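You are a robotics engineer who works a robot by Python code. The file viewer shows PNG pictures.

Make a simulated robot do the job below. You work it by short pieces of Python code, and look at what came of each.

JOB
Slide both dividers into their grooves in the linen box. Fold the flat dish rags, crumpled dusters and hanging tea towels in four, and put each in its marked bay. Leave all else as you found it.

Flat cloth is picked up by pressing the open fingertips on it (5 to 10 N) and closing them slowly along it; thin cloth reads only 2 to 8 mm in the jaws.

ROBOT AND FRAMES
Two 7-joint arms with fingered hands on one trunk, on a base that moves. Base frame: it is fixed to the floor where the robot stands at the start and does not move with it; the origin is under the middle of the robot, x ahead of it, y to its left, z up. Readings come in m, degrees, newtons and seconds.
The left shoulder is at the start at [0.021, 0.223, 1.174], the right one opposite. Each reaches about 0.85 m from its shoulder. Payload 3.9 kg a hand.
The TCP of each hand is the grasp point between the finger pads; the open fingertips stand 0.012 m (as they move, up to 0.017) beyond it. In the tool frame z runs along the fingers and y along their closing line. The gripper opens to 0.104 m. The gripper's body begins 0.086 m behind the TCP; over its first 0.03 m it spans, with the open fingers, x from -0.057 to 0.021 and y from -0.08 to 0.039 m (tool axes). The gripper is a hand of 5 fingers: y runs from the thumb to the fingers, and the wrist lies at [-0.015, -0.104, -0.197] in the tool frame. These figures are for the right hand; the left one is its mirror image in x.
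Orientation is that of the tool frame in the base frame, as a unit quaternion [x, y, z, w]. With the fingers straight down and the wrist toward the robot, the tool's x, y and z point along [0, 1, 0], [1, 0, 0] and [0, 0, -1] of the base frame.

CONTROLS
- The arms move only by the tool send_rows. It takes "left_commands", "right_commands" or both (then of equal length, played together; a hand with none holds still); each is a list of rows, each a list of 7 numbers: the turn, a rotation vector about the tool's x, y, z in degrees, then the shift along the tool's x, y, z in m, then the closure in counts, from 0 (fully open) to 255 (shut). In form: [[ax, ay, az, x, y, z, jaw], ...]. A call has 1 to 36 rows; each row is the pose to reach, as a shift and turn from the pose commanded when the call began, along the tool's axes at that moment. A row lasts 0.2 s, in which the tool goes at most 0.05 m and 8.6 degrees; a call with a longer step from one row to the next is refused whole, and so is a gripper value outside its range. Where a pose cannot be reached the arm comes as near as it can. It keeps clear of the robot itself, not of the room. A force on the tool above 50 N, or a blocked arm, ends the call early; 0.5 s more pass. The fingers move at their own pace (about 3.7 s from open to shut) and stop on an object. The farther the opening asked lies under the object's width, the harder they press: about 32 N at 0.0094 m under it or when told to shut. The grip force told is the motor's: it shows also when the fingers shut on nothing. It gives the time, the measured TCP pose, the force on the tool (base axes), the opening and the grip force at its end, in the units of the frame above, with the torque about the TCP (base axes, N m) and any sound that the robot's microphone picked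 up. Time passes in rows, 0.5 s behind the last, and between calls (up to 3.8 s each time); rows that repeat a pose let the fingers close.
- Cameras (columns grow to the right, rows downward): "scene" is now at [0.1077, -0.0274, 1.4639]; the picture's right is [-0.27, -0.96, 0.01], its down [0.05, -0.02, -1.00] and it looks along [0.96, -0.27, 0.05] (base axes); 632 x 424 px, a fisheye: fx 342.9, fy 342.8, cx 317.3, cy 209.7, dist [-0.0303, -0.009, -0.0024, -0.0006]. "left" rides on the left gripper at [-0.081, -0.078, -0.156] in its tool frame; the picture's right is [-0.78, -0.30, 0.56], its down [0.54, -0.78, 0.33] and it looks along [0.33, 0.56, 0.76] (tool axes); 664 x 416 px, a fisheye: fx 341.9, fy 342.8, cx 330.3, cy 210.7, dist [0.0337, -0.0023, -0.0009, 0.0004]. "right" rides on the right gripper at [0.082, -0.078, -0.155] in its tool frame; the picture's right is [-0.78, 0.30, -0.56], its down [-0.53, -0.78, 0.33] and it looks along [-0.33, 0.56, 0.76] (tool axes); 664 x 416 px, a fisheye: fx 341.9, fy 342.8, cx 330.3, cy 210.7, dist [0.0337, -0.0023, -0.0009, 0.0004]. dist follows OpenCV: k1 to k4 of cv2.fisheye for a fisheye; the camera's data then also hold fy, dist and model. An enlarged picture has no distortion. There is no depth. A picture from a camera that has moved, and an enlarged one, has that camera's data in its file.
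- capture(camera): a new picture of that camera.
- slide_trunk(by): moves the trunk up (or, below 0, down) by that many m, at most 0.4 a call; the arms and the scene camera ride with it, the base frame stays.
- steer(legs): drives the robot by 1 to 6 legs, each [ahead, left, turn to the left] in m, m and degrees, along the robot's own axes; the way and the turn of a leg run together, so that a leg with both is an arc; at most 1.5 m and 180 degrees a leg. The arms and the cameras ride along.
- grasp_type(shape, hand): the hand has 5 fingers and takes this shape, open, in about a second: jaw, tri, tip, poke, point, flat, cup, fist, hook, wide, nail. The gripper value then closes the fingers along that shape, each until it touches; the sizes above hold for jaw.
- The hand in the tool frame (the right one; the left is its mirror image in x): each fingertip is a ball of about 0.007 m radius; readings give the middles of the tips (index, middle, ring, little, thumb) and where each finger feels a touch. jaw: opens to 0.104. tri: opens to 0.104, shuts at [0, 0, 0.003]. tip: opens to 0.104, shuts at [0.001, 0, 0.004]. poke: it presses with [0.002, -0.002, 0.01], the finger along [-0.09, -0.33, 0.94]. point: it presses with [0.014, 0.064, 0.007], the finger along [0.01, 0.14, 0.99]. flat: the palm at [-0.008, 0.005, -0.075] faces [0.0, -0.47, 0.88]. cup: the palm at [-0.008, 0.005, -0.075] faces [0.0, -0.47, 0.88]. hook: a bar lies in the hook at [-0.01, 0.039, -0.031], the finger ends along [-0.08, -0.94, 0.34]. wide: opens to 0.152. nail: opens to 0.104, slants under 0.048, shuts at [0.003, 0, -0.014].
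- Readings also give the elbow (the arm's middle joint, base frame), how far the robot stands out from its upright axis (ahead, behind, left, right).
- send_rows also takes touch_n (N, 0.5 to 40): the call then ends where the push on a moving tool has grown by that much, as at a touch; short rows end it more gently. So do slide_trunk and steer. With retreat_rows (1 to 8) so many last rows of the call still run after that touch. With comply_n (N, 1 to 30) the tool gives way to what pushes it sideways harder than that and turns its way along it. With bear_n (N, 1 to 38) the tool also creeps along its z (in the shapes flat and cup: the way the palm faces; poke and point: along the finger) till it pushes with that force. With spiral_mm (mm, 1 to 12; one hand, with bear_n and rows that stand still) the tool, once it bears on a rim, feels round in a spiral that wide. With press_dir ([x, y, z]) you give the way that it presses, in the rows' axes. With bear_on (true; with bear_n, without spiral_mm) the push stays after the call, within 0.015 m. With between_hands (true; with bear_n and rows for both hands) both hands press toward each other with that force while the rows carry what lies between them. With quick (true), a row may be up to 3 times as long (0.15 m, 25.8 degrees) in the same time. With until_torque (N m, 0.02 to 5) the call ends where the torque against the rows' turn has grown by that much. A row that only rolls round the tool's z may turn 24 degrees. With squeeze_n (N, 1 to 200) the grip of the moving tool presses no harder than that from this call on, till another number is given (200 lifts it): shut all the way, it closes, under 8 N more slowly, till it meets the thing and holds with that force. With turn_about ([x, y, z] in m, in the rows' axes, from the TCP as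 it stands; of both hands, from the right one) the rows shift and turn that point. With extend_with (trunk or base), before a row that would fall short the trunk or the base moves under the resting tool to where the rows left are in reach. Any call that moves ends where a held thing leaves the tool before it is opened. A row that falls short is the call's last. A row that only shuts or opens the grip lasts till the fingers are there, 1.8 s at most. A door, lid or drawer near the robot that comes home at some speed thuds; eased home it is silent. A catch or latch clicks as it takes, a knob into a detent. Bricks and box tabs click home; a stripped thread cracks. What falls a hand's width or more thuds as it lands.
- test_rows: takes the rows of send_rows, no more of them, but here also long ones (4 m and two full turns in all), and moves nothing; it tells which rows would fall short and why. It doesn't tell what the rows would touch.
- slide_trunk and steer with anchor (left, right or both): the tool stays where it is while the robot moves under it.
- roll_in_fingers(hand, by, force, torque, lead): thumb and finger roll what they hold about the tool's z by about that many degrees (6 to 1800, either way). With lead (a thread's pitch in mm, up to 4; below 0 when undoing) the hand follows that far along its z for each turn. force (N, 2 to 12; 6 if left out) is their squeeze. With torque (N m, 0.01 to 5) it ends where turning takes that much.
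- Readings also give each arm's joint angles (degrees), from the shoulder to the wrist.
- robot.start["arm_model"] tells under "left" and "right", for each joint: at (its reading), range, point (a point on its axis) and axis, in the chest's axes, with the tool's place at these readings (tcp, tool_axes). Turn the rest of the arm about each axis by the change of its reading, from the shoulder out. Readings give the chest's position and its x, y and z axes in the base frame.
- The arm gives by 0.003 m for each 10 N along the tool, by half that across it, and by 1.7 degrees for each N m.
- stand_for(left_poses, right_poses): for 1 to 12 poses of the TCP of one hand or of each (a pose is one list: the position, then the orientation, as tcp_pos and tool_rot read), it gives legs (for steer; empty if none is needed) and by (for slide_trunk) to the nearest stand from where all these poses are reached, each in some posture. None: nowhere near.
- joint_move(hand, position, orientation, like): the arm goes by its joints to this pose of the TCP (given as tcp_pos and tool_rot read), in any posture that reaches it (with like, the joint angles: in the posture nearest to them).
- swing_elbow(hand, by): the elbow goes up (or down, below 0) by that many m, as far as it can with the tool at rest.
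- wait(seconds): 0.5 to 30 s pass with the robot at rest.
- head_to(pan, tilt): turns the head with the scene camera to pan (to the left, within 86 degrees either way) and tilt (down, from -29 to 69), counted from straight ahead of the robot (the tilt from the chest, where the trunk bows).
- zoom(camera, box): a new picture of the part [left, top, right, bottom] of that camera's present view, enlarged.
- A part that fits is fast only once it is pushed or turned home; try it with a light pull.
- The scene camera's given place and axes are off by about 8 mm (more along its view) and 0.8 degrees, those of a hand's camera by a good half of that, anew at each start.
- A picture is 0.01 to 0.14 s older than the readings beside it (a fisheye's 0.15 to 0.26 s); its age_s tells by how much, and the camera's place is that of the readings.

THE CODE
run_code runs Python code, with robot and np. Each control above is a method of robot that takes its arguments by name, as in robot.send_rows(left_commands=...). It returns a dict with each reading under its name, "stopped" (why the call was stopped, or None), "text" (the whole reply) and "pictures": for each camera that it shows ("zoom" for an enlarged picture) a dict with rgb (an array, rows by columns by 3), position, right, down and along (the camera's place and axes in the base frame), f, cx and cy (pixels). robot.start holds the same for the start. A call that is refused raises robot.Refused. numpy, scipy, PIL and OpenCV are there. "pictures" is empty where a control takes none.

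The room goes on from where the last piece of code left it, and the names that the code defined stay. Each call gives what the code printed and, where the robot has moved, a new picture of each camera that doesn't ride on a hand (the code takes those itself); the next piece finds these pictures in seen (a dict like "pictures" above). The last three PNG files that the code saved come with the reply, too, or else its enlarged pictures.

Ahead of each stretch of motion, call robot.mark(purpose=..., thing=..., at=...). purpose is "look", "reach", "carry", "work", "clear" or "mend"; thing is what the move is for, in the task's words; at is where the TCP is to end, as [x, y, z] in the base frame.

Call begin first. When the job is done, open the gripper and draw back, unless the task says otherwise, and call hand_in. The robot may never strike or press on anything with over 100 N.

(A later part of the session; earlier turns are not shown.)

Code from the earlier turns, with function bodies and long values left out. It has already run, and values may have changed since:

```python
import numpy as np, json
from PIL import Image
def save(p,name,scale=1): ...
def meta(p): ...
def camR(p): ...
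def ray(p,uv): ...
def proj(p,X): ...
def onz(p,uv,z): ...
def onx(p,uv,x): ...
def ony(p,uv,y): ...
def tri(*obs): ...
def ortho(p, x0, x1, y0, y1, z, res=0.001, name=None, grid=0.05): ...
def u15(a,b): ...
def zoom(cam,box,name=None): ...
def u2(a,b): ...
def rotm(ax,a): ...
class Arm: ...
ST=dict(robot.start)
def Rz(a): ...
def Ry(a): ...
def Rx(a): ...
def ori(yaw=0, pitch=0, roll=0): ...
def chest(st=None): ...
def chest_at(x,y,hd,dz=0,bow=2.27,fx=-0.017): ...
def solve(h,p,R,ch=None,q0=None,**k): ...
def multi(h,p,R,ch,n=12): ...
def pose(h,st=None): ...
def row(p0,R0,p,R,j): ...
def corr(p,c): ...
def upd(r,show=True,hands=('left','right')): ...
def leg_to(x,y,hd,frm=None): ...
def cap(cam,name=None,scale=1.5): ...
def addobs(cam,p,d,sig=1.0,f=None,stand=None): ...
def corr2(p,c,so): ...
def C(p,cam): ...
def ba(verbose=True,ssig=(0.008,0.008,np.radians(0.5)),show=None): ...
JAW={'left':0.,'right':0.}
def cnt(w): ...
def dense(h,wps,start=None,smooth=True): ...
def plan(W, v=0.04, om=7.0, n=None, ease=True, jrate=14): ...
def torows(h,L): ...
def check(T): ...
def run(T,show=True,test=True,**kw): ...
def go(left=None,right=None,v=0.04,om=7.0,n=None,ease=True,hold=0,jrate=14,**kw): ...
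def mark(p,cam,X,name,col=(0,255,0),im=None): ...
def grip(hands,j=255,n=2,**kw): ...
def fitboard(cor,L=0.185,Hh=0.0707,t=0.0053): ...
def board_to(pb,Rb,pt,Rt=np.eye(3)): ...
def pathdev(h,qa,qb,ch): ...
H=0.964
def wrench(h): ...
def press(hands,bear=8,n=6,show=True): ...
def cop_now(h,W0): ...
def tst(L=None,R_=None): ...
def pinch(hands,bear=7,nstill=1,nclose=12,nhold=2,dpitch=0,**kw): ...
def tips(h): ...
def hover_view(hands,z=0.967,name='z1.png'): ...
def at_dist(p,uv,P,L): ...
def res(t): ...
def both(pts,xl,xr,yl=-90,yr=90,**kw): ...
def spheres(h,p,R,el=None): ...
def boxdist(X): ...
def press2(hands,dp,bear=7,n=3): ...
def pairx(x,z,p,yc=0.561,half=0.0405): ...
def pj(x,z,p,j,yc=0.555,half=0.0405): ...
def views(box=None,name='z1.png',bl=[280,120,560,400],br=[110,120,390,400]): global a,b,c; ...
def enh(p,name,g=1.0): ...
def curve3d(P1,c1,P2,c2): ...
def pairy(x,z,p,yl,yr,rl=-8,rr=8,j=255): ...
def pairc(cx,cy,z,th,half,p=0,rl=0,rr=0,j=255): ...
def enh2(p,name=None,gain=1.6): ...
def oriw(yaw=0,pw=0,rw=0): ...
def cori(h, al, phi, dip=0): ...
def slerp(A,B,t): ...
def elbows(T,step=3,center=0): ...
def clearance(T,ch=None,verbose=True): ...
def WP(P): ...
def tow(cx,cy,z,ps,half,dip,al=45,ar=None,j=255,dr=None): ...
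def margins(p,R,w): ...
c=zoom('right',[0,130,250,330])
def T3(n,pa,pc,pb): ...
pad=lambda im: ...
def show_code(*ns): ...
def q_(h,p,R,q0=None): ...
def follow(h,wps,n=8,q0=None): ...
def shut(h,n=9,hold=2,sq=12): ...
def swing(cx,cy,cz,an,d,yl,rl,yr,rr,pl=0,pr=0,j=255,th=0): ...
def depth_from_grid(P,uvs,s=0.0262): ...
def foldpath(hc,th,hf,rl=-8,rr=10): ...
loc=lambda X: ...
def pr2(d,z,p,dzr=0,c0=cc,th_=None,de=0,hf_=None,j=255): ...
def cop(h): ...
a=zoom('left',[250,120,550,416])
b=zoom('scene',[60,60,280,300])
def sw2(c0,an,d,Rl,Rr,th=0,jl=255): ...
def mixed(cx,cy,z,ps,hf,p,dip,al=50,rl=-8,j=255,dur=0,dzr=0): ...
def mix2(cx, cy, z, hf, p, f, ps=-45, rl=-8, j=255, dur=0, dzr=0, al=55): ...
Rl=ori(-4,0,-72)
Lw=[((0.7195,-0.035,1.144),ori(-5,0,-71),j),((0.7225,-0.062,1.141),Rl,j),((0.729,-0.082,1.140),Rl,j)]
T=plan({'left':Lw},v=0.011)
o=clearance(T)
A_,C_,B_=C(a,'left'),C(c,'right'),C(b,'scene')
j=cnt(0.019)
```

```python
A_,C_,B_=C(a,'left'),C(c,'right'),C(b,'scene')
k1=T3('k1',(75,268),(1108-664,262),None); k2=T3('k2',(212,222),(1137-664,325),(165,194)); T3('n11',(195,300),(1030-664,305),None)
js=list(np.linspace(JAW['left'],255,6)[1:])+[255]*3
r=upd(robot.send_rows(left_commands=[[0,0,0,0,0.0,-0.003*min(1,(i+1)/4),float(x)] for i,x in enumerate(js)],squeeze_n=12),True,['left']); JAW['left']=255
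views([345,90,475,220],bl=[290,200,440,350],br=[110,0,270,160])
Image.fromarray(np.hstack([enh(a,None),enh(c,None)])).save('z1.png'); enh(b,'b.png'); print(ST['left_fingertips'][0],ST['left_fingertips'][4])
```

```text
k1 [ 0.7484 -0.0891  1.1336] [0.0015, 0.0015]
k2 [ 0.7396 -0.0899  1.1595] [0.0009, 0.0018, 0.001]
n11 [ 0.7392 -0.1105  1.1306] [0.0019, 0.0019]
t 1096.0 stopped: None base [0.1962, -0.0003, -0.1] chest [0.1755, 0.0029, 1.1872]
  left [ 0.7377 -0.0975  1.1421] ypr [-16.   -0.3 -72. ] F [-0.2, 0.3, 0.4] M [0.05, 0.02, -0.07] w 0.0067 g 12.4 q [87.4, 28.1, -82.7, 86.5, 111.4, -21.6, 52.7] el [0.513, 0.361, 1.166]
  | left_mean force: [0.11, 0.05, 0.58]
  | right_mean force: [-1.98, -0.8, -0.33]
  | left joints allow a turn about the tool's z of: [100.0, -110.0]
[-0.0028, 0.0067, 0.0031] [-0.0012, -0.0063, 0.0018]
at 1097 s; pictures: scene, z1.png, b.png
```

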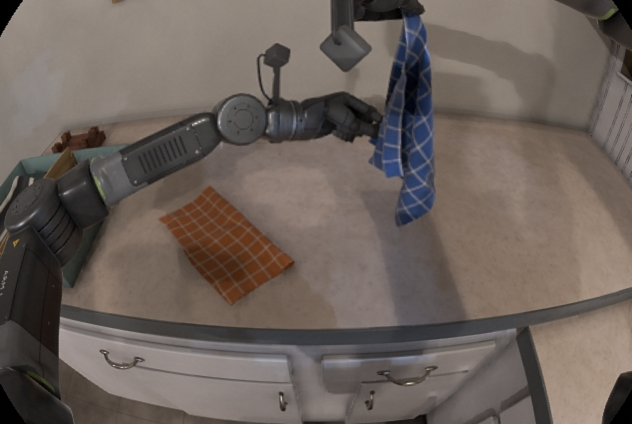

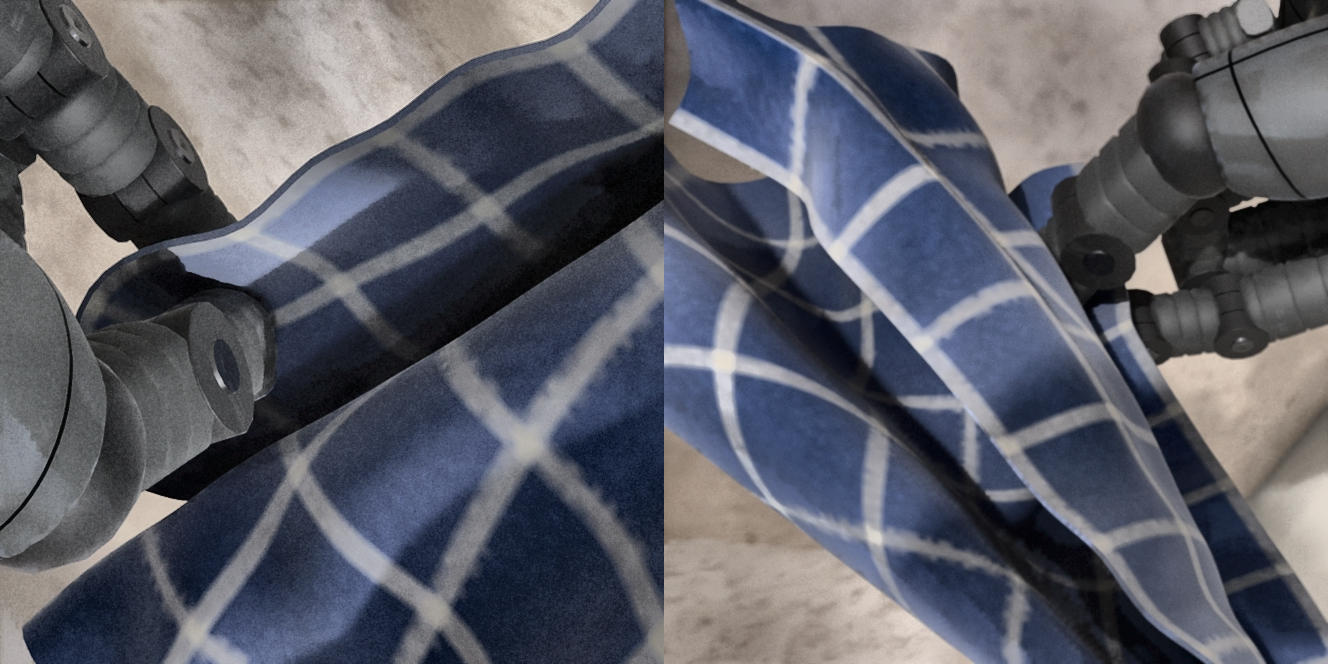

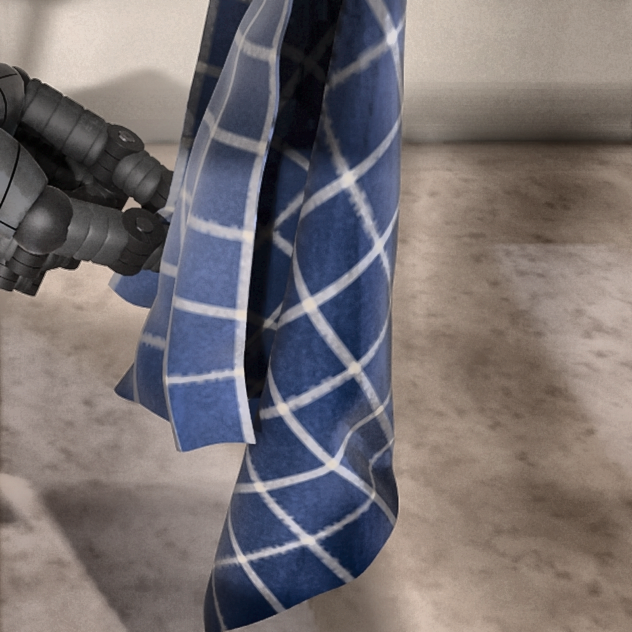

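```python
def mix2(cx,cy,z,hf,p,f,ps=-45,rl=2,j=255,dur=0,dzr=0,al=55,r0=-76,dip=105):
    u_=np.array([np.cos(np.radians(ps)),np.sin(np.radians(ps)),0]); e_=np.array([-u_[1],u_[0],0]); c0=np.array([cx,cy,z])
    Rr=slerp(ori(ps+180,0,r0),Rz(ps)@cori('right',al,0,dip),f)
    return (c0+hf*e_,ori(ps,p,rl),j),(c0-hf*e_+dur*u_+[0,0,dzr],Rr,j)
Pq=[(((0.738,-0.045,1.17),ori(-24,0,-54),255),((0.675,-0.112,1.338),ori(62,-18,-77),255)),
    (((0.72,0.005,1.215),ori(-35,0,-26),255),((0.61,-0.112,1.305),ori(100,-8,-76),255)),
    mix2(0.609,-0.025,1.228,0.101,0,0)]
T=plan(WP(Pq),v=0.02,om=5); o=clearance(T); elbows(T,8); assert o[:,0].min()>0.025
print(max(np.linalg.norm(l[0]-r_[0]) for l,r_ in zip(T['left'],T['right'])))
for h in T: T[h]+=[T[h][-1]]*3
robot.mark(purpose='mend',thing='blue dish rag, hang it open by one edge',at=Pq[-1][1][0].tolist())
r=run(T)
L0=cap('left'); R0=cap('right')
Image.fromarray(np.hstack([L0['rgb'],R0['rgb']]).astype(np.uint8)).save('z1.png')
```

```text
rows 23 hands 0.057 (row 0, spheres 11/6) box 0.125 (row 0) top 0.144 wall 0.321 ik 0.0000
left
   0 [ 0.738 -0.093  1.144] [ 88.  28. -82.  86. 112. -24.  51.] [0.514 0.363 1.167] 0.0
   8 [ 0.736 -0.029  1.184] [ 99.  29. -79.  77. 115. -53.  34.] [0.51  0.365 1.229] 0.0
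   16 [0.711 0.018 1.221] [113.  28. -83.  78. 109. -70.  23.] [0.496 0.359 1.295] 0.0
   22 [0.68  0.046 1.228] [120.  31. -85.  90. 101. -74.  19.] [0.474 0.376 1.323] 0.0
right
   0 [ 0.699 -0.107  1.34 ] [ 140.   14. -102.   93.   72.  -95.  -14.] [ 0.432 -0.282  1.424] 0.0
   8 [ 0.66  -0.112  1.333] [137.  43. -92. 121.  69. -68. -21.] [ 0.391 -0.43   1.366] 0.0
   16 [ 0.59  -0.11   1.289] [123.  70. -84. 132. 105. -34. -69.] [ 0.321 -0.522  1.256] 0.0
   22 [ 0.538 -0.096  1.228] [ 100.   77.  -75.  131.  153.  -37. -126.] [ 0.303 -0.535  1.205] 0.0
0.202
t 1103.2 stopped: None base [0.1963, -0.0003, -0.1] chest [0.1745, 0.0016, 1.1869]
  left [0.6806 0.0472 1.2275] ypr [-45.2   0.    2.1] F [0.1, -0.5, -0.3] M [0.06, 0.01, 0.0] w 0.0046 g 11.3 q [118.9, 31.1, -84.2, 90.1, 100.6, -74.2, 18.4] el [0.473, 0.376, 1.321]
  right [ 0.5382 -0.0968  1.2276] ypr [135.3  -0.  -75.9] F [-1.6, -1.0, 0.3] M [0.01, 0.0, -0.27] w 0.0053 g 12.1 q [96.8, 76.3, -71.9, 131.1, 151.1, -37.6, -124.9] el [0.307, -0.535, 1.201]
  | left_mean force: [0.33, -0.53, -0.28]
  | right_mean force: [-1.55, -0.95, 0.37]
  | left joints allow a turn about the tool's z of: [90.0, -140.0]
  | right joints allow a turn about the tool's z of: [60.0, -120.0]
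at 1104 s; pictures: scene, z1.png
```

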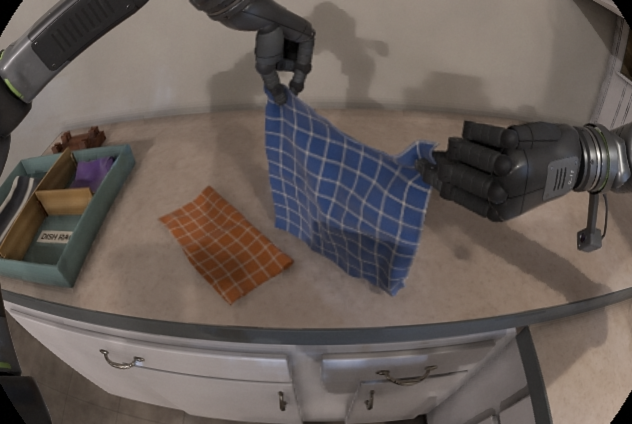

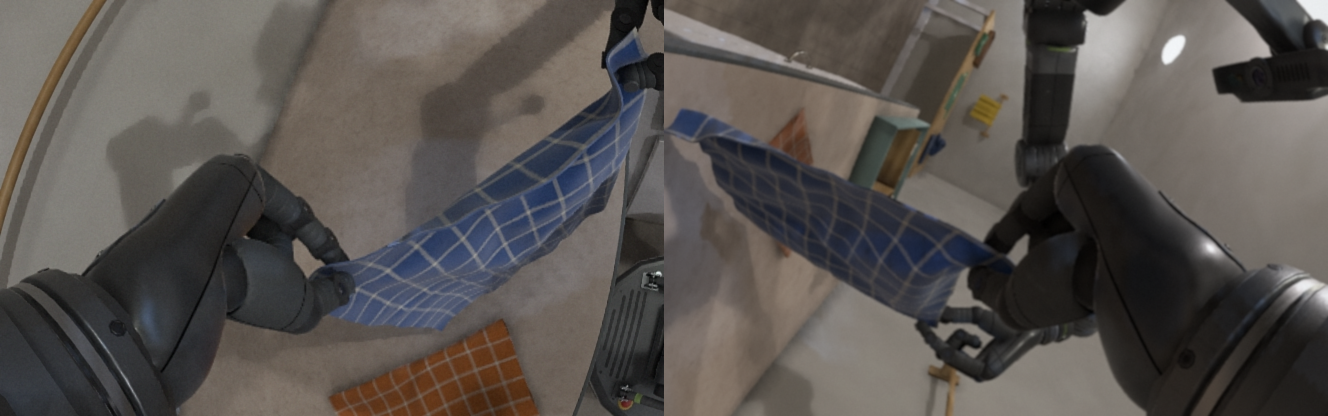

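```python
views([230,70,470,310],bl=[290,10,664,360],br=[0,70,374,370])
Image.fromarray(np.hstack([enh(a,None),enh(c,None)])).save('z1.png'); enh(b,'b.png')
```

```text
at 1104 s; pictures: z1.png, b.png
```

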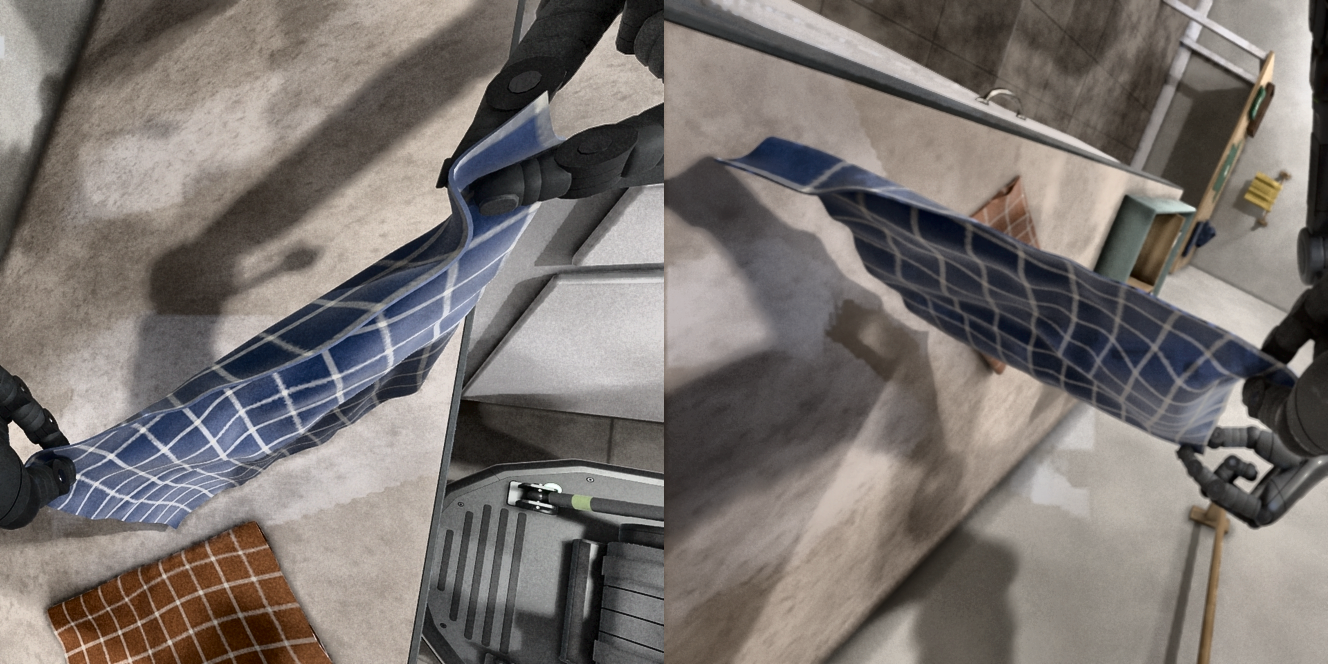

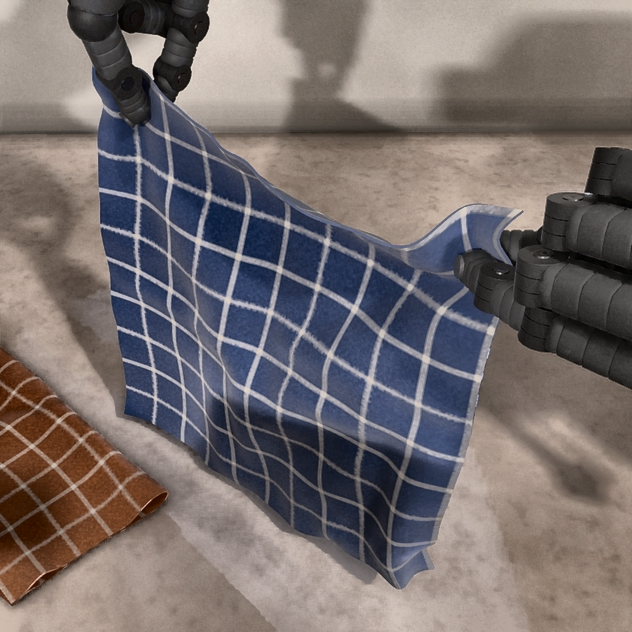

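```python
b=zoom('scene',[360,250,420,310]); c=zoom('right',[0,85,90,175]); b2=zoom('scene',[360,120,450,210])
Image.fromarray(np.hstack([enh(b,None),enh(b2,None)])).save('b.png'); enh(c,'c.png')
```

```text
at 1104 s; pictures: b.png, c.png
```

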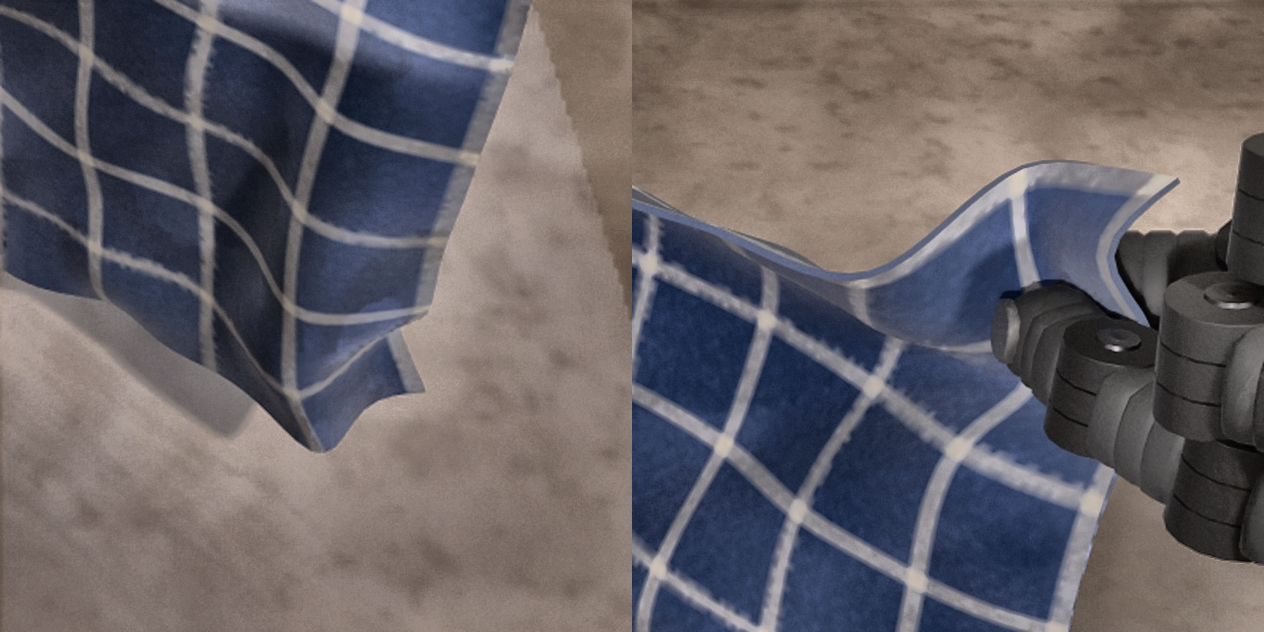

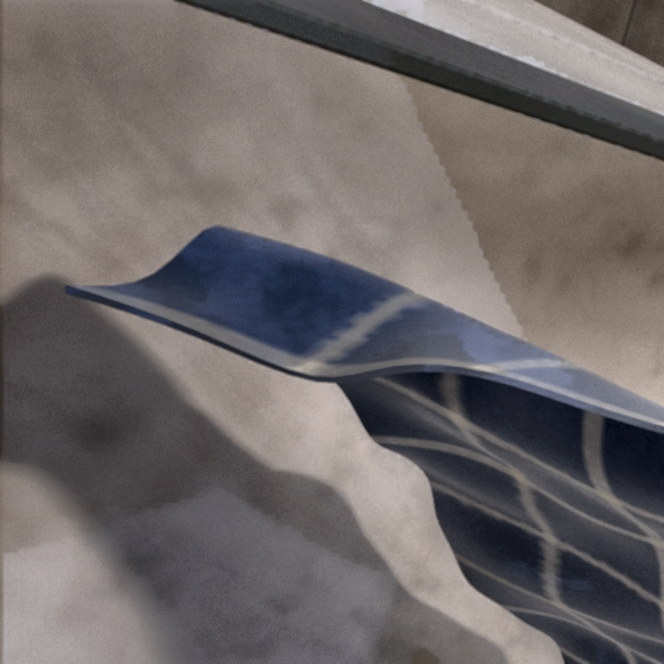

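```python
Pq=[mix2(0.612,-0.028,1.228,0.103,0,0,rl=16,r0=-98)]
T=plan(WP(Pq),v=0.02,om=4); o=clearance(T); elbows(T,8); assert o[:,0].min()>0.025
for h in T: T[h]+=[T[h][-1]]*2
r=run(T)
views([230,70,470,310],bl=[290,10,664,360],br=[0,70,374,370])
Image.fromarray(np.hstack([enh(a,None),enh(c,None)])).save('z1.png'); enh(b,'b.png')
```

```text
rows 8 hands 0.135 (row 7, spheres 11/0) box 0.268 (row 0) top 0.114 wall 0.399 ik 0.0000
left
   0 [0.681 0.047 1.228] [119.  31. -85.  90. 100. -74.  18.] [0.474 0.374 1.322] 0.0
   7 [0.685 0.045 1.228] [123.  28. -88.  95.  91. -75.  21.] [0.47  0.36  1.342] 0.0
right
   0 [ 0.538 -0.097  1.228] [  95.   77.  -71.  131.  153.  -37. -128.] [ 0.304 -0.536  1.198] 0.0
   7 [ 0.539 -0.101  1.228] [  42.   75.  -28.  135.  163.  -30. -161.] [ 0.286 -0.535  1.125] 0.0
t 1105.9 stopped: None base [0.1962, -0.0003, -0.1] chest [0.1746, 0.0013, 1.1849]
  left [0.6845 0.0439 1.2281] ypr [-44.9   0.1  15.9] F [0.1, -0.6, -0.2] M [0.06, 0.01, 0.02] w 0.0052 g 12.2 q [124.0, 28.0, -88.9, 94.5, 91.8, -74.8, 20.9] el [0.468, 0.361, 1.343]
  right [ 0.539  -0.101   1.2277] ypr [134.9   0.  -97.7] F [-1.7, -1.1, 0.3] M [-0.06, 0.09, -0.28] w 0.0053 g 11.8 q [45.7, 76.0, -31.6, 135.4, 165.0, -29.3, -162.0] el [0.286, -0.536, 1.131]
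  | left_mean force: [0.15, -0.61, -0.33]
  | right_mean force: [-1.83, -1.19, 0.21]
  | left joints allow a turn about the tool's z of: [100.0, -140.0]
  | right joints allow a turn about the tool's z of: [80.0, -60.0]
at 1106 s; pictures: scene, z1.png, b.png
```

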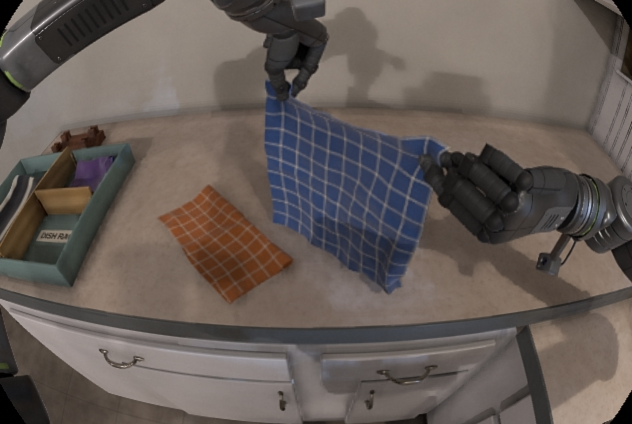

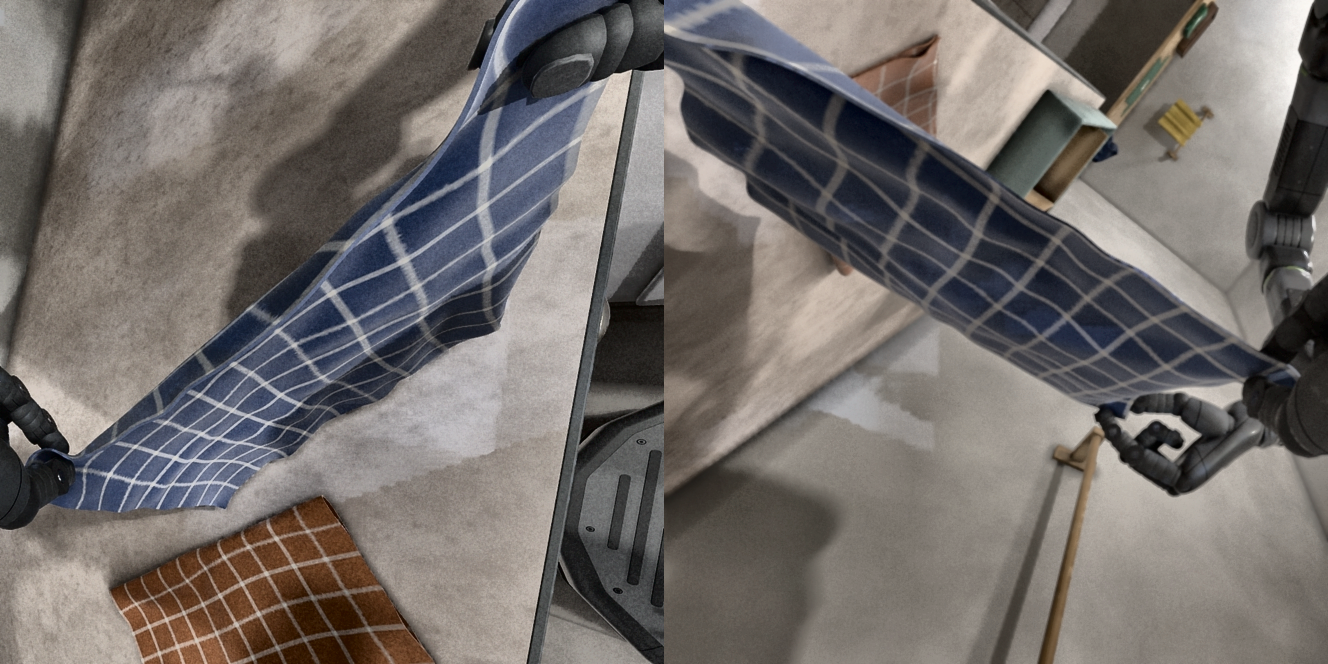

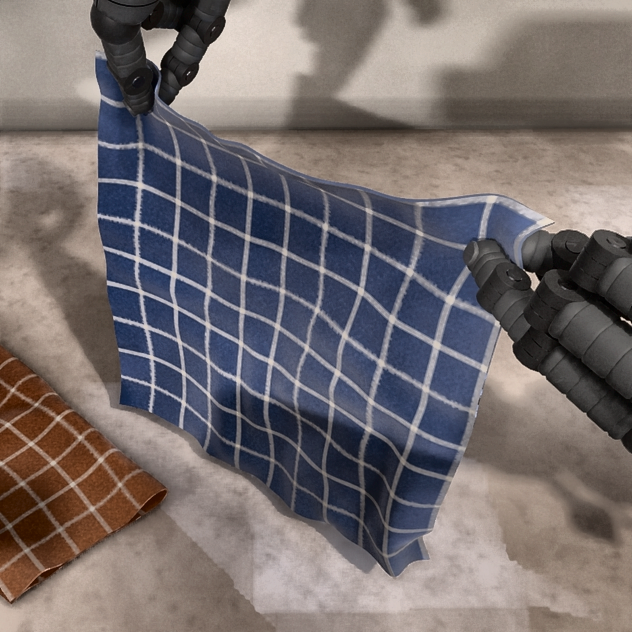

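```python
A_,C_,B_=C(a,'left'),C(c,'right'),C(b,'scene')
th=-45; u=np.array([np.cos(np.radians(th)),np.sin(np.radians(th)),0]); e=np.array([-u[1],u[0],0]); cc=(pose('left')[0]+pose('right')[0])/2; print(cc)
for n,pa,pc,pb in (('BL',(226,508),(846-664,273),(120,404)),('Bcrease',(500,330),None,(396,576)),('TL',None,(1115-664,415),(95,50)),('t8',(381,218),None,(419,205)),('t7',(325,281),None,(366,196)),('t6',(278,329),None,(325,183)),('n9_2',(487,150),None,(450,300)),('n9_3',(487,211),None,(438,347))):
    X=T3(n,pa,pc,pb); print('      ',loc(X))
o_,d_=ray(B_,(556,222))
for t in (0.36,0.38,0.40): print('TR',loc(o_+t*d_))
print(loc(pose('left')[0]),loc(pose('right')[0]))
```

```text
[ 0.6118 -0.0286  1.2279]
BL [0.6865 0.0742 1.0139] [0.0064, 0.0208, 0.0146]
       [-0.0198  0.1255  1.0139]
Bcrease [ 0.5426 -0.0935  0.9959] [0.0014, 0.0014]
       [-0.0029 -0.0948  0.9959]
TL [0.7046 0.0722 1.2412] [0.0001, 0.0001]
       [-0.0055  0.1369  1.2412]
t8 [ 0.567  -0.0677  1.2287] [0.007, 0.007]
       [-0.0039 -0.0593  1.2287]
t7 [ 0.578  -0.0488  1.2275] [0.0058, 0.0058]
       [-0.0095 -0.0381  1.2275]
t6 [ 0.5884 -0.0326  1.2283] [0.0057, 0.0057]
       [-0.0137 -0.0194  1.2283]
n9_2 [ 0.5492 -0.0904  1.1986] [0.0016, 0.0016]
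       [-0.0005 -0.088   1.1986]
n9_3 [ 0.5487 -0.0876  1.171 ] [0.0013, 0.0013]
       [-0.0028 -0.0864  1.171 ]
TR [ 0.0431 -0.1036  1.2225]
TR [ 0.0595 -0.098   1.2124]
TR [ 0.0758 -0.0924  1.2023]
[0.0002 0.1027 1.2281] [-0.0002 -0.1027  1.2277]
at 1106 s; pictures: none, as the robot has not moved
```

```python
def pm(d,z,p,f,r0=-95,rl=12,de=0,hf=0.104,ps=-45,j=255,dur=0,dzr=0,al=55,dip=105):
    return mix2(*(cc+d*u+de*e)[:2],z,hf,p,f,ps=ps,rl=rl,j=j,dur=dur,dzr=dzr,al=al,r0=r0,dip=dip)
Po=[pm(0.02,1.214,0,0.0,-96,15),pm(0.04,1.199,0,0.02,-93,14),pm(0.065,1.185,0,0.05,-90,13),pm(0.095,1.170,0,0.09,-88,12),pm(0.13,1.150,0,0.14,-86,11),pm(0.163,1.125,1,0.22,-85,10),pm(0.186,1.098,3,0.32,-85,9)]
Pb=[pm(0.17,1.088,8,0.45,-85,9),pm(0.132,1.068,15,0.65,-85,9),pm(0.095,1.04,22,0.85,-85,9),pm(0.072,1.015,26,1,-85,9),pm(0.064,1.002,27,1,-85,9)]
W=WP(Po+Pb); print(tst(W['left'],W['right'])[:300])
T=plan(W,v=0.016,om=5); o=clearance(T); elbows(T,5); print(o[:,4].round(3))
```

```text
every row is in reach
rows 29 hands 0.137 (row 0, spheres 11/0) box 0.112 (row 28) top 0.014 wall 0.271 ik 0.0000
left
   0 [0.689 0.04  1.224] [123.  27. -89.  94.  91. -74.  21.] [0.471 0.356 1.341] 0.0
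   5 [ 0.733 -0.002  1.184] [117.  19. -91.  83.  89. -69.  19.] [0.5   0.314 1.32 ] 0.0
   10 [ 0.78  -0.05   1.148] [112.   9. -92.  68.  89. -65.  14.] [0.522 0.256 1.295] 0.0
   15 [ 0.817 -0.086  1.097] [105.   3. -93.  57.  86. -57.  11.] [0.535 0.219 1.258] 0.0
   20 [ 0.782 -0.051  1.07 ] [104.  19. -98.  86.  67. -45.  35.] [0.525 0.312 1.248] 0.0
   25 [ 0.744 -0.014  1.028] [ 95.  32. -97. 106.  38. -41.  55.] [0.503 0.382 1.197] 0.0
   28 [ 0.731 -0.     1.002] [ 88.  36. -96. 110.  27. -41.  60.] [0.491 0.402 1.166] 0.0
right
   0 [ 0.543 -0.105  1.224] [  41.   75.  -28.  134.  163.  -31. -161.] [ 0.285 -0.536  1.123] 0.0
   5 [ 0.586 -0.15   1.184] [  46.   75.  -32.  121.  156.  -47. -156.] [ 0.29  -0.535  1.126] 0.0
   10 [ 0.633 -0.197  1.148] [  52.   70.  -36.  106.  148.  -65. -157.] [ 0.318 -0.525  1.116] 0.0
   15 [ 0.67  -0.233  1.097] [  58.   63.  -41.   92.  136.  -80. -167.] [ 0.351 -0.509  1.107] 0.0
   20 [ 0.634 -0.198  1.07 ] [  63.   63.  -45.  105.  120.  -83. -166.] [ 0.359 -0.508  1.118] 0.0
   25 [ 0.597 -0.161  1.028] [  67.   59.  -52.  121.  100.  -86. -162.] [ 0.38  -0.496  1.118] 0.0
   28 [ 0.583 -0.147  1.002] [  65.   58.  -55.  125.   93.  -85. -160.] [ 0.384 -0.491  1.11 ] 0.0
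[0.112 0.112 0.113 0.115 0.116 0.115 0.114 0.112 0.109 0.107 0.105 0.103 0.101 0.098 0.096 0.096 0.099 0.1   0.094 0.087 0.08  0.073 0.065 0.056
 0.048 0.039 0.03  0.02  0.014]
at 1106 s; pictures: scene
```

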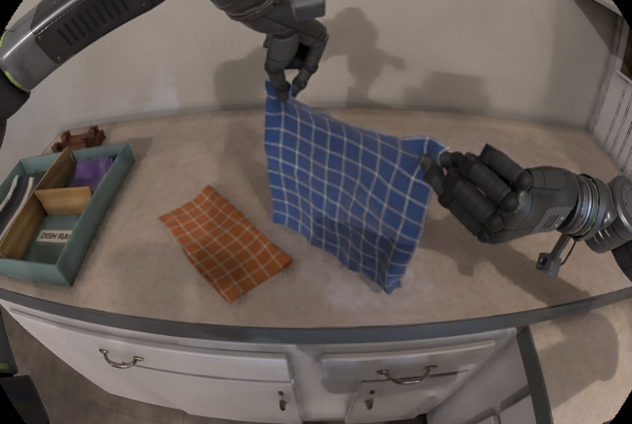

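```python
T=plan(WP(Po),v=0.016,om=5)
robot.mark(purpose='mend',thing='blue dish rag, first fold anew',at=Po[-1][1][0].tolist())
r=run({h:T[h][:9] for h in T})
if ST['right_elbow'][2]>1.09 and not r['stopped']:
    r=run({h:T[h][9:] for h in T})
views([250,110,500,330],bl=[290,60,664,416],br=[0,40,374,400])
Image.fromarray(np.hstack([enh(a,None),enh(c,None)])).save('z1.png'); enh(b,'b.png')
```

```text
t 1108.9 stopped: None base [0.1963, -0.0003, -0.1] chest [0.1749, 0.0009, 1.1867]
  left [ 0.7589 -0.0281  1.1652] ypr [-44.8   0.1  12. ] F [0.0, -0.6, -0.5] M [0.0, 0.02, -0.01] w 0.0055 g 12.9 q [114.3, 14.4, -91.9, 76.0, 88.3, -66.5, 17.2] el [0.513, 0.286, 1.309]
  right [ 0.6122 -0.1752  1.1655] ypr [138.4  -7.4 -85.3] F [-1.4, -0.7, 0.5] M [-0.02, 0.03, -0.27] w 0.0053 g 11.6 q [36.1, 60.5, -13.2, 113.1, 137.1, -64.7, -143.2] el [0.321, -0.504, 1.061]
  | left joints allow a turn about the tool's z of: [60.0, -110.0]
  | right joints allow a turn about the tool's z of: [140.0, -110.0]
at 1109 s; pictures: scene, z1.png, b.png
```

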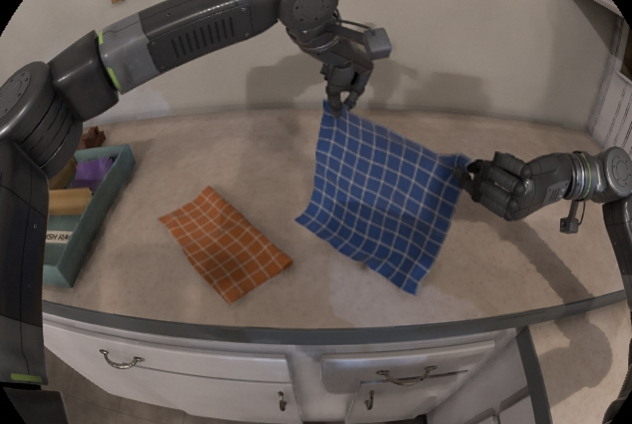

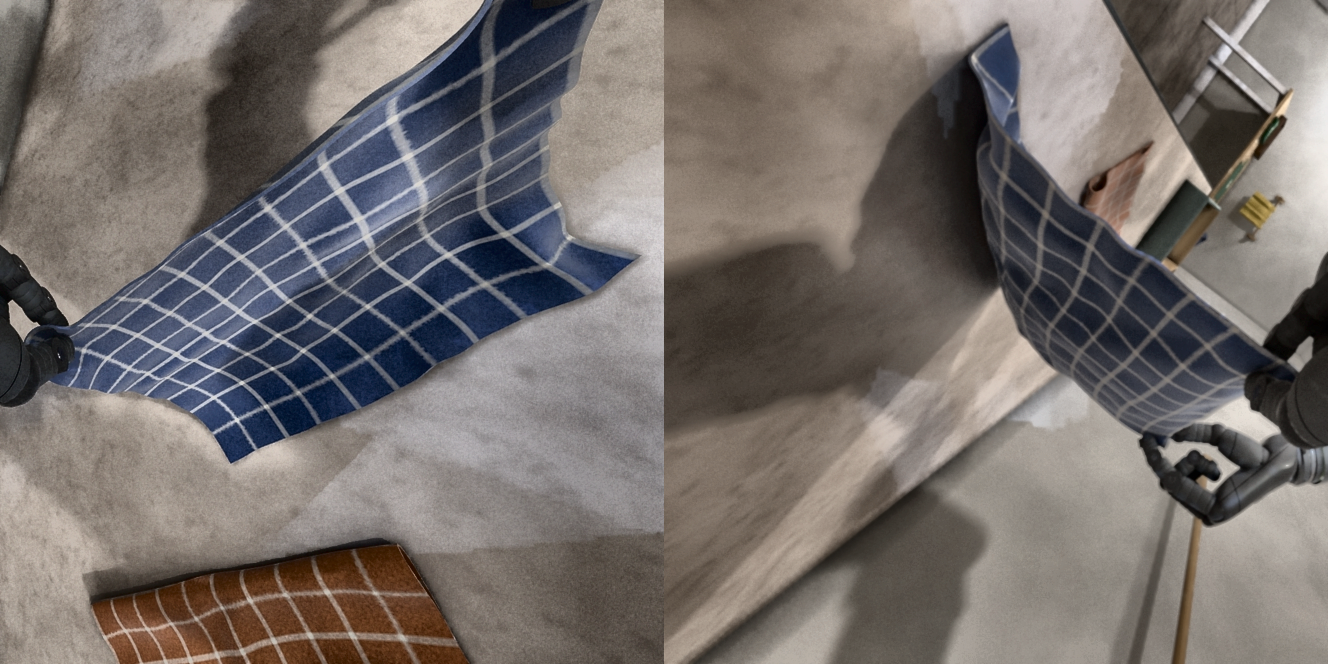

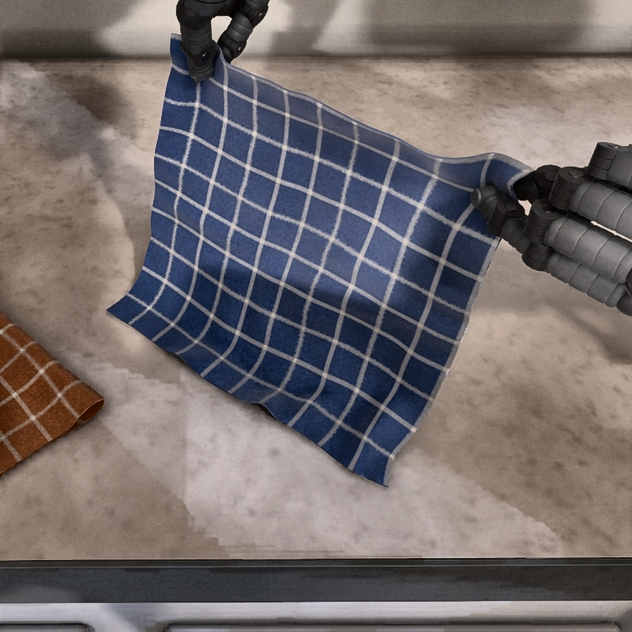

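```python
r=upd(robot.swing_elbow(hand='right',by=0.12),True,['right'])
T=plan(WP(Po[4:]),v=0.016,om=5); o=clearance(T); elbows(T,5)
r=run(T)
views([270,110,520,330],bl=[290,60,664,416],br=[0,40,374,400])
Image.fromarray(np.hstack([enh(a,None),enh(c,None)])).save('z1.png'); enh(b,'b.png')
```

```text
t 1110.8 stopped: None base [0.1963, -0.0003, -0.1] chest [0.1751, 0.0006, 1.1855]
  right [ 0.6126 -0.1755  1.1653] ypr [138.3  -7.3 -85.3] F [-1.2, -0.6, 0.1] M [0.03, 0.03, -0.26] w 0.0053 g 12.3 q [71.9, 77.5, -62.4, 113.1, 161.8, -53.3, -165.3] el [0.297, -0.537, 1.164]
rows 9 hands 0.150 (row 0, spheres 11/0) box 0.286 (row 0) top 0.100 wall 0.271 ik 0.0001
left
   0 [ 0.763 -0.032  1.162] [114.  13. -92.  74.  88. -66.  16.] [0.516 0.279 1.306] 0.0
   5 [ 0.802 -0.072  1.123] [108.   5. -93.  61.  88. -61.  12.] [0.53  0.23  1.277] 0.0
   8 [ 0.817 -0.087  1.098] [105.   3. -93.  57.  86. -57.  11.] [0.535 0.218 1.259] 0.0
right
   0 [ 0.616 -0.179  1.162] [  72.   77.  -63.  112.  161.  -55. -165.] [ 0.3   -0.538  1.162] 0.0
   5 [ 0.655 -0.219  1.123] [  74.   72.  -65.   98.  152.  -68. -169.] [ 0.329 -0.528  1.155] 0.0
   8 [ 0.67  -0.234  1.098] [  67.   67.  -56.   92.  143.  -76. -171.] [ 0.346 -0.518  1.136] 0.0
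t 1113.2 stopped: None base [0.1962, -0.0003, -0.1] chest [0.1756, 0.0, 1.1872]
  left [ 0.8167 -0.0874  1.0975] ypr [-45.    2.9   9. ] F [-0.2, -0.1, -0.6] M [0.05, -0.01, 0.0] w 0.0056 g 11.6 q [104.9, 2.8, -93.0, 57.4, 86.1, -57.3, 11.4] el [0.534, 0.22, 1.26]
  right [ 0.6695 -0.2338  1.0983] ypr [147.1 -21.9 -76.9] F [-1.2, -1.1, 0.3] M [0.05, 0.0, -0.21] w 0.0053 g 11.8 q [56.2, 63.5, -39.7, 92.4, 136.2, -79.5, -166.2] el [0.348, -0.509, 1.108]
  | left joints allow a turn about the tool's z of: [40.0, -80.0]
  | right joints allow a turn about the tool's z of: [190.0, -30.0]
at 1114 s; pictures: scene, z1.png, b.png
```

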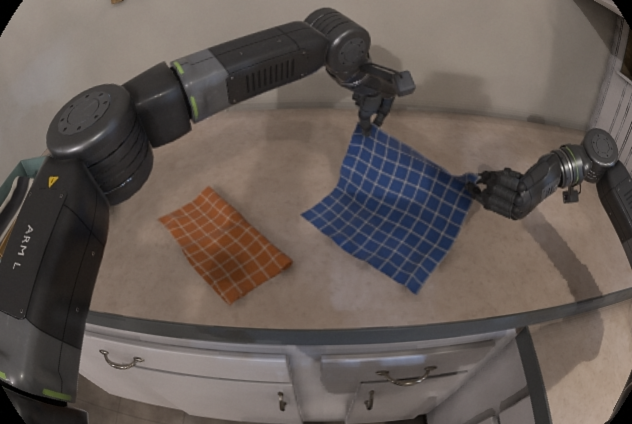

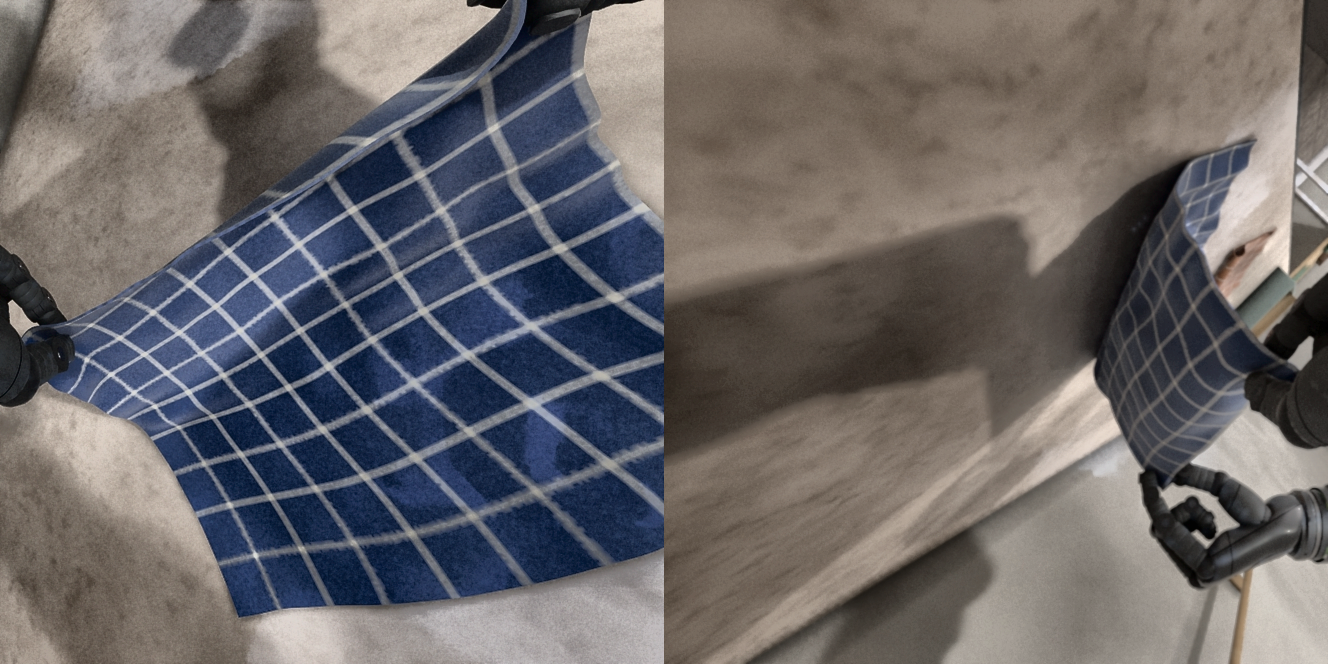

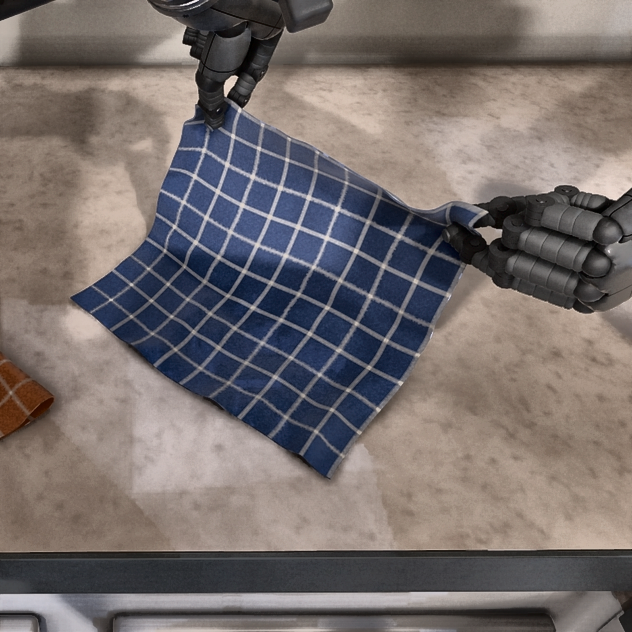

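```python
A_,C_,B_=C(a,'left'),C(c,'right'),C(b,'scene')
NL=onz(B_,(70,298),H+0.003); NR=onz(B_,(331,478),H+0.003); print(loc(NL),loc(onz(A_,(238,616),H+0.003)),loc(NR),loc(onz(C_,(1255-664,140),H+0.003)),np.linalg.norm(NL-NR))
for n,uv in (('L3',(136,252)),('L4',(150,238)),('R3',(381,408)),('R4',(403,381))): print(n,loc(onz(B_,uv,H+0.004)))
for n,pa,pc,pb in (('t3',(168,270),None,(292,140)),('t4',(214,238),None,(319,154)),('t5',(272,212),None,(349,172)),('t6',(330,176),None,(382,192)),('t7',(397,131),None,(412,210))):
    X=T3(n,pa,pc,pb); print('      ',loc(X))
print(loc(pose('left')[0]),loc(pose('right')[0]))
b2=zoom('scene',[335,105,405,175]); b3=zoom('scene',[430,150,500,220]); Image.fromarray(np.hstack([enh(b2,None),enh(b3,None)])).save('b.png')
```

```text
[0.0412 0.135  0.967 ] [0.0409 0.1331 0.967 ] [ 0.047  -0.1206  0.967 ] [ 0.0463 -0.1217  0.967 ] 0.25568939121564077
L3 [0.124  0.1351 0.968 ]
L4 [0.1477 0.1394 0.968 ]
R3 [ 0.123  -0.1147  0.968 ]
R4 [ 0.1576 -0.1136  0.968 ]
t3 [ 0.7516 -0.1303  1.1138] [0.0008, 0.0008]
       [0.1708 0.0269 1.1138]
t4 [ 0.739  -0.1472  1.1096] [0.0018, 0.0018]
       [0.1738 0.0061 1.1096]
t5 [ 0.7234 -0.1635  1.1036] [0.0046, 0.0046]
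       [ 0.1744 -0.0165  1.1036]
t6 [ 0.7108 -0.1842  1.0938] [0.0066, 0.0066]
       [ 0.1801 -0.04    1.0938]
t7 [ 0.6959 -0.2028  1.0884] [0.0064, 0.0064]
       [ 0.1828 -0.0637  1.0884]
[0.1865 0.1033 1.0975] [ 0.186  -0.1043  1.0983]
at 1118 s; pictures: b.png
```

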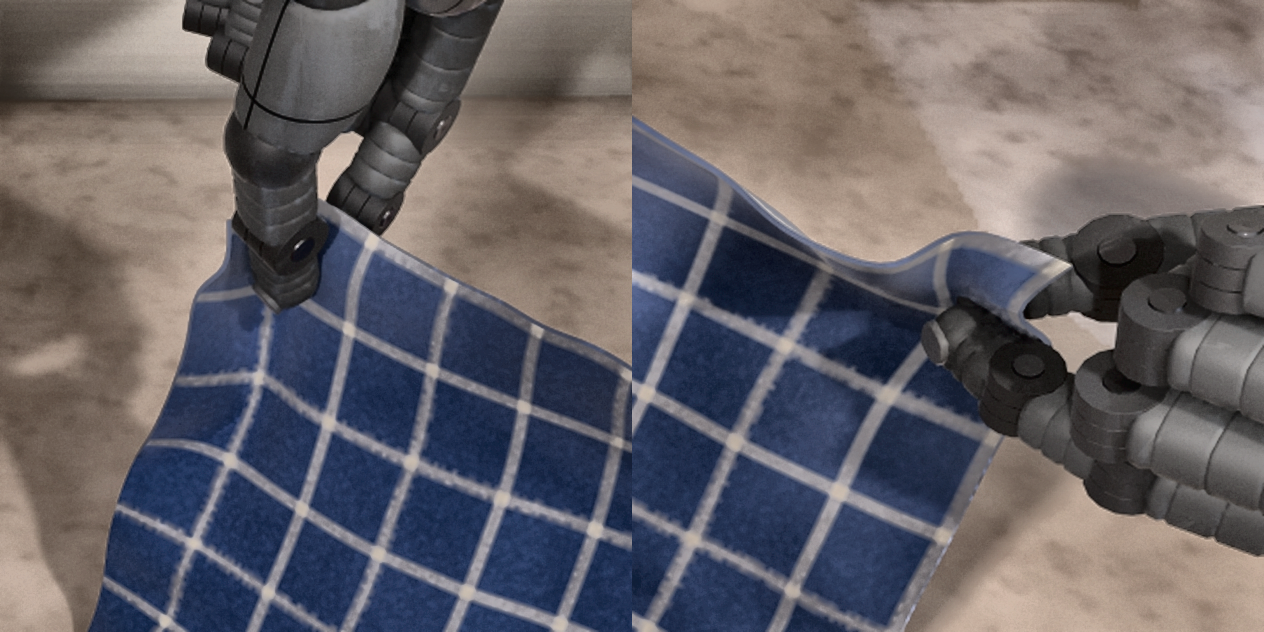

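```python
kw=dict(r0=-85,rl=9,al=47,hf=0.1045)
Pb=[pm(0.172,1.088,8,0.45,de=0.0005,**kw),pm(0.136,1.068,15,0.65,de=0.001,dur=0.002,**kw),pm(0.102,1.04,22,0.85,de=0.002,dur=0.005,**kw),pm(0.082,1.015,26,1,de=0.002,dur=0.007,dzr=0.003,**kw),pm(0.072,0.998,27,1,de=0.002,dur=0.008,dzr=0.004,**kw)]
T=plan(WP(Pb),v=0.016,om=5); o=clearance(T); elbows(T,5); assert o[:,4].min()>0.01 and o[:,3].min()>0.02
robot.mark(purpose='mend',thing='blue dish rag, first fold anew',at=Pb[-1][1][0].tolist())
r=run({h:T[h][:7] for h in T})
if ST['right_elbow'][2]>1.075 and not r['stopped']:
    r=run({h:T[h][7:] for h in T})
views([270,150,480,330],bl=[290,40,664,400],br=[0,40,374,400])
Image.fromarray(np.hstack([enh(a,None),enh(c,None)])).save('z1.png'); enh(b,'b.png')
```

```text
rows 15 hands 0.154 (row 12, spheres 11/8) box 0.110 (row 14) top 0.021 wall 0.273 ik 0.0000
left
   0 [ 0.816 -0.086  1.096] [105.   4. -93.  59.  85. -56.  13.] [0.536 0.224 1.259] 0.0
   5 [ 0.789 -0.057  1.073] [103.  18. -97.  83.  69. -45.  32.] [0.528 0.302 1.249] 0.0
   10 [ 0.756 -0.022  1.034] [ 96.  30. -97. 102.  42. -41.  52.] [0.509 0.37  1.204] 0.0
   14 [ 0.738 -0.004  0.998] [ 87.  35. -95. 108.  27. -40.  59.] [0.494 0.396 1.161] 0.0
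right
   0 [ 0.668 -0.233  1.097] [  57.   63.  -40.   92.  135.  -81. -166.] [ 0.354 -0.509  1.107] 0.0
   5 [ 0.642 -0.205  1.073] [  65.   60.  -46.   99.  121.  -90. -165.] [ 0.378 -0.499  1.119] 0.0
   10 [ 0.612 -0.173  1.035] [  70.   55.  -53.  112.  104.  -94. -163.] [ 0.402 -0.484  1.122] 0.0
   14 [ 0.596 -0.158  1.002] [  69.   53.  -57.  118.   96.  -95. -162.] [ 0.411 -0.475  1.115] 0.0
t 1121.0 stopped: None base [0.1963, -0.0003, -0.1] chest [0.1755, 0.001, 1.1867]
  left [ 0.781  -0.0485  1.0677] ypr [-45.   15.5   8.7] F [-0.8, -1.8, 0.4] M [0.04, 0.01, 0.02] w 0.0057 g 12.4 q [103.0, 20.6, -97.7, 88.1, 64.7, -43.7, 36.7] el [0.523, 0.321, 1.245]
  right [ 0.6345 -0.1978  1.0676] ypr [173.5 -38.5 -53.9] F [0.0, 0.1, 0.2] M [0.1, -0.02, -0.11] w 0.0052 g 12.2 q [65.8, 59.0, -46.1, 102.3, 117.4, -90.6, -164.1] el [0.38, -0.4949, 1.119]
  | left joints allow a turn about the tool's z of: [90.0, -140.0]
  | right joints allow a turn about the tool's z of: [190.0, -20.0]
t 1123.9 stopped: None base [0.1962, -0.0003, -0.1] chest [0.1751, 0.0018, 1.1874]
  left [ 0.7379 -0.0042  0.9982] ypr [-45.1  26.8   9. ] F [-1.2, -1.1, -0.2] M [-0.03, 0.01, -0.04] w 0.0057 g 12.3 q [86.2, 35.3, -93.9, 108.2, 27.4, -40.4, 57.3] el [0.493, 0.397, 1.158]
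  right [ 0.5958 -0.1587  1.0013] ypr [-150.2  -44.9  -21.2] F [0.6, 0.5, 0.4] M [0.13, -0.01, -0.04] w 0.0051 g 11.9 q [68.5, 53.3, -56.6, 118.0, 95.9, -95.2, -161.9] el [0.408, -0.474, 1.114]
  | left joints allow a turn about the tool's z of: [40.0, -140.0]
  | right joints allow a turn about the tool's z of: [200.0, -20.0]
at 1125 s; pictures: scene, z1.png, b.png
```

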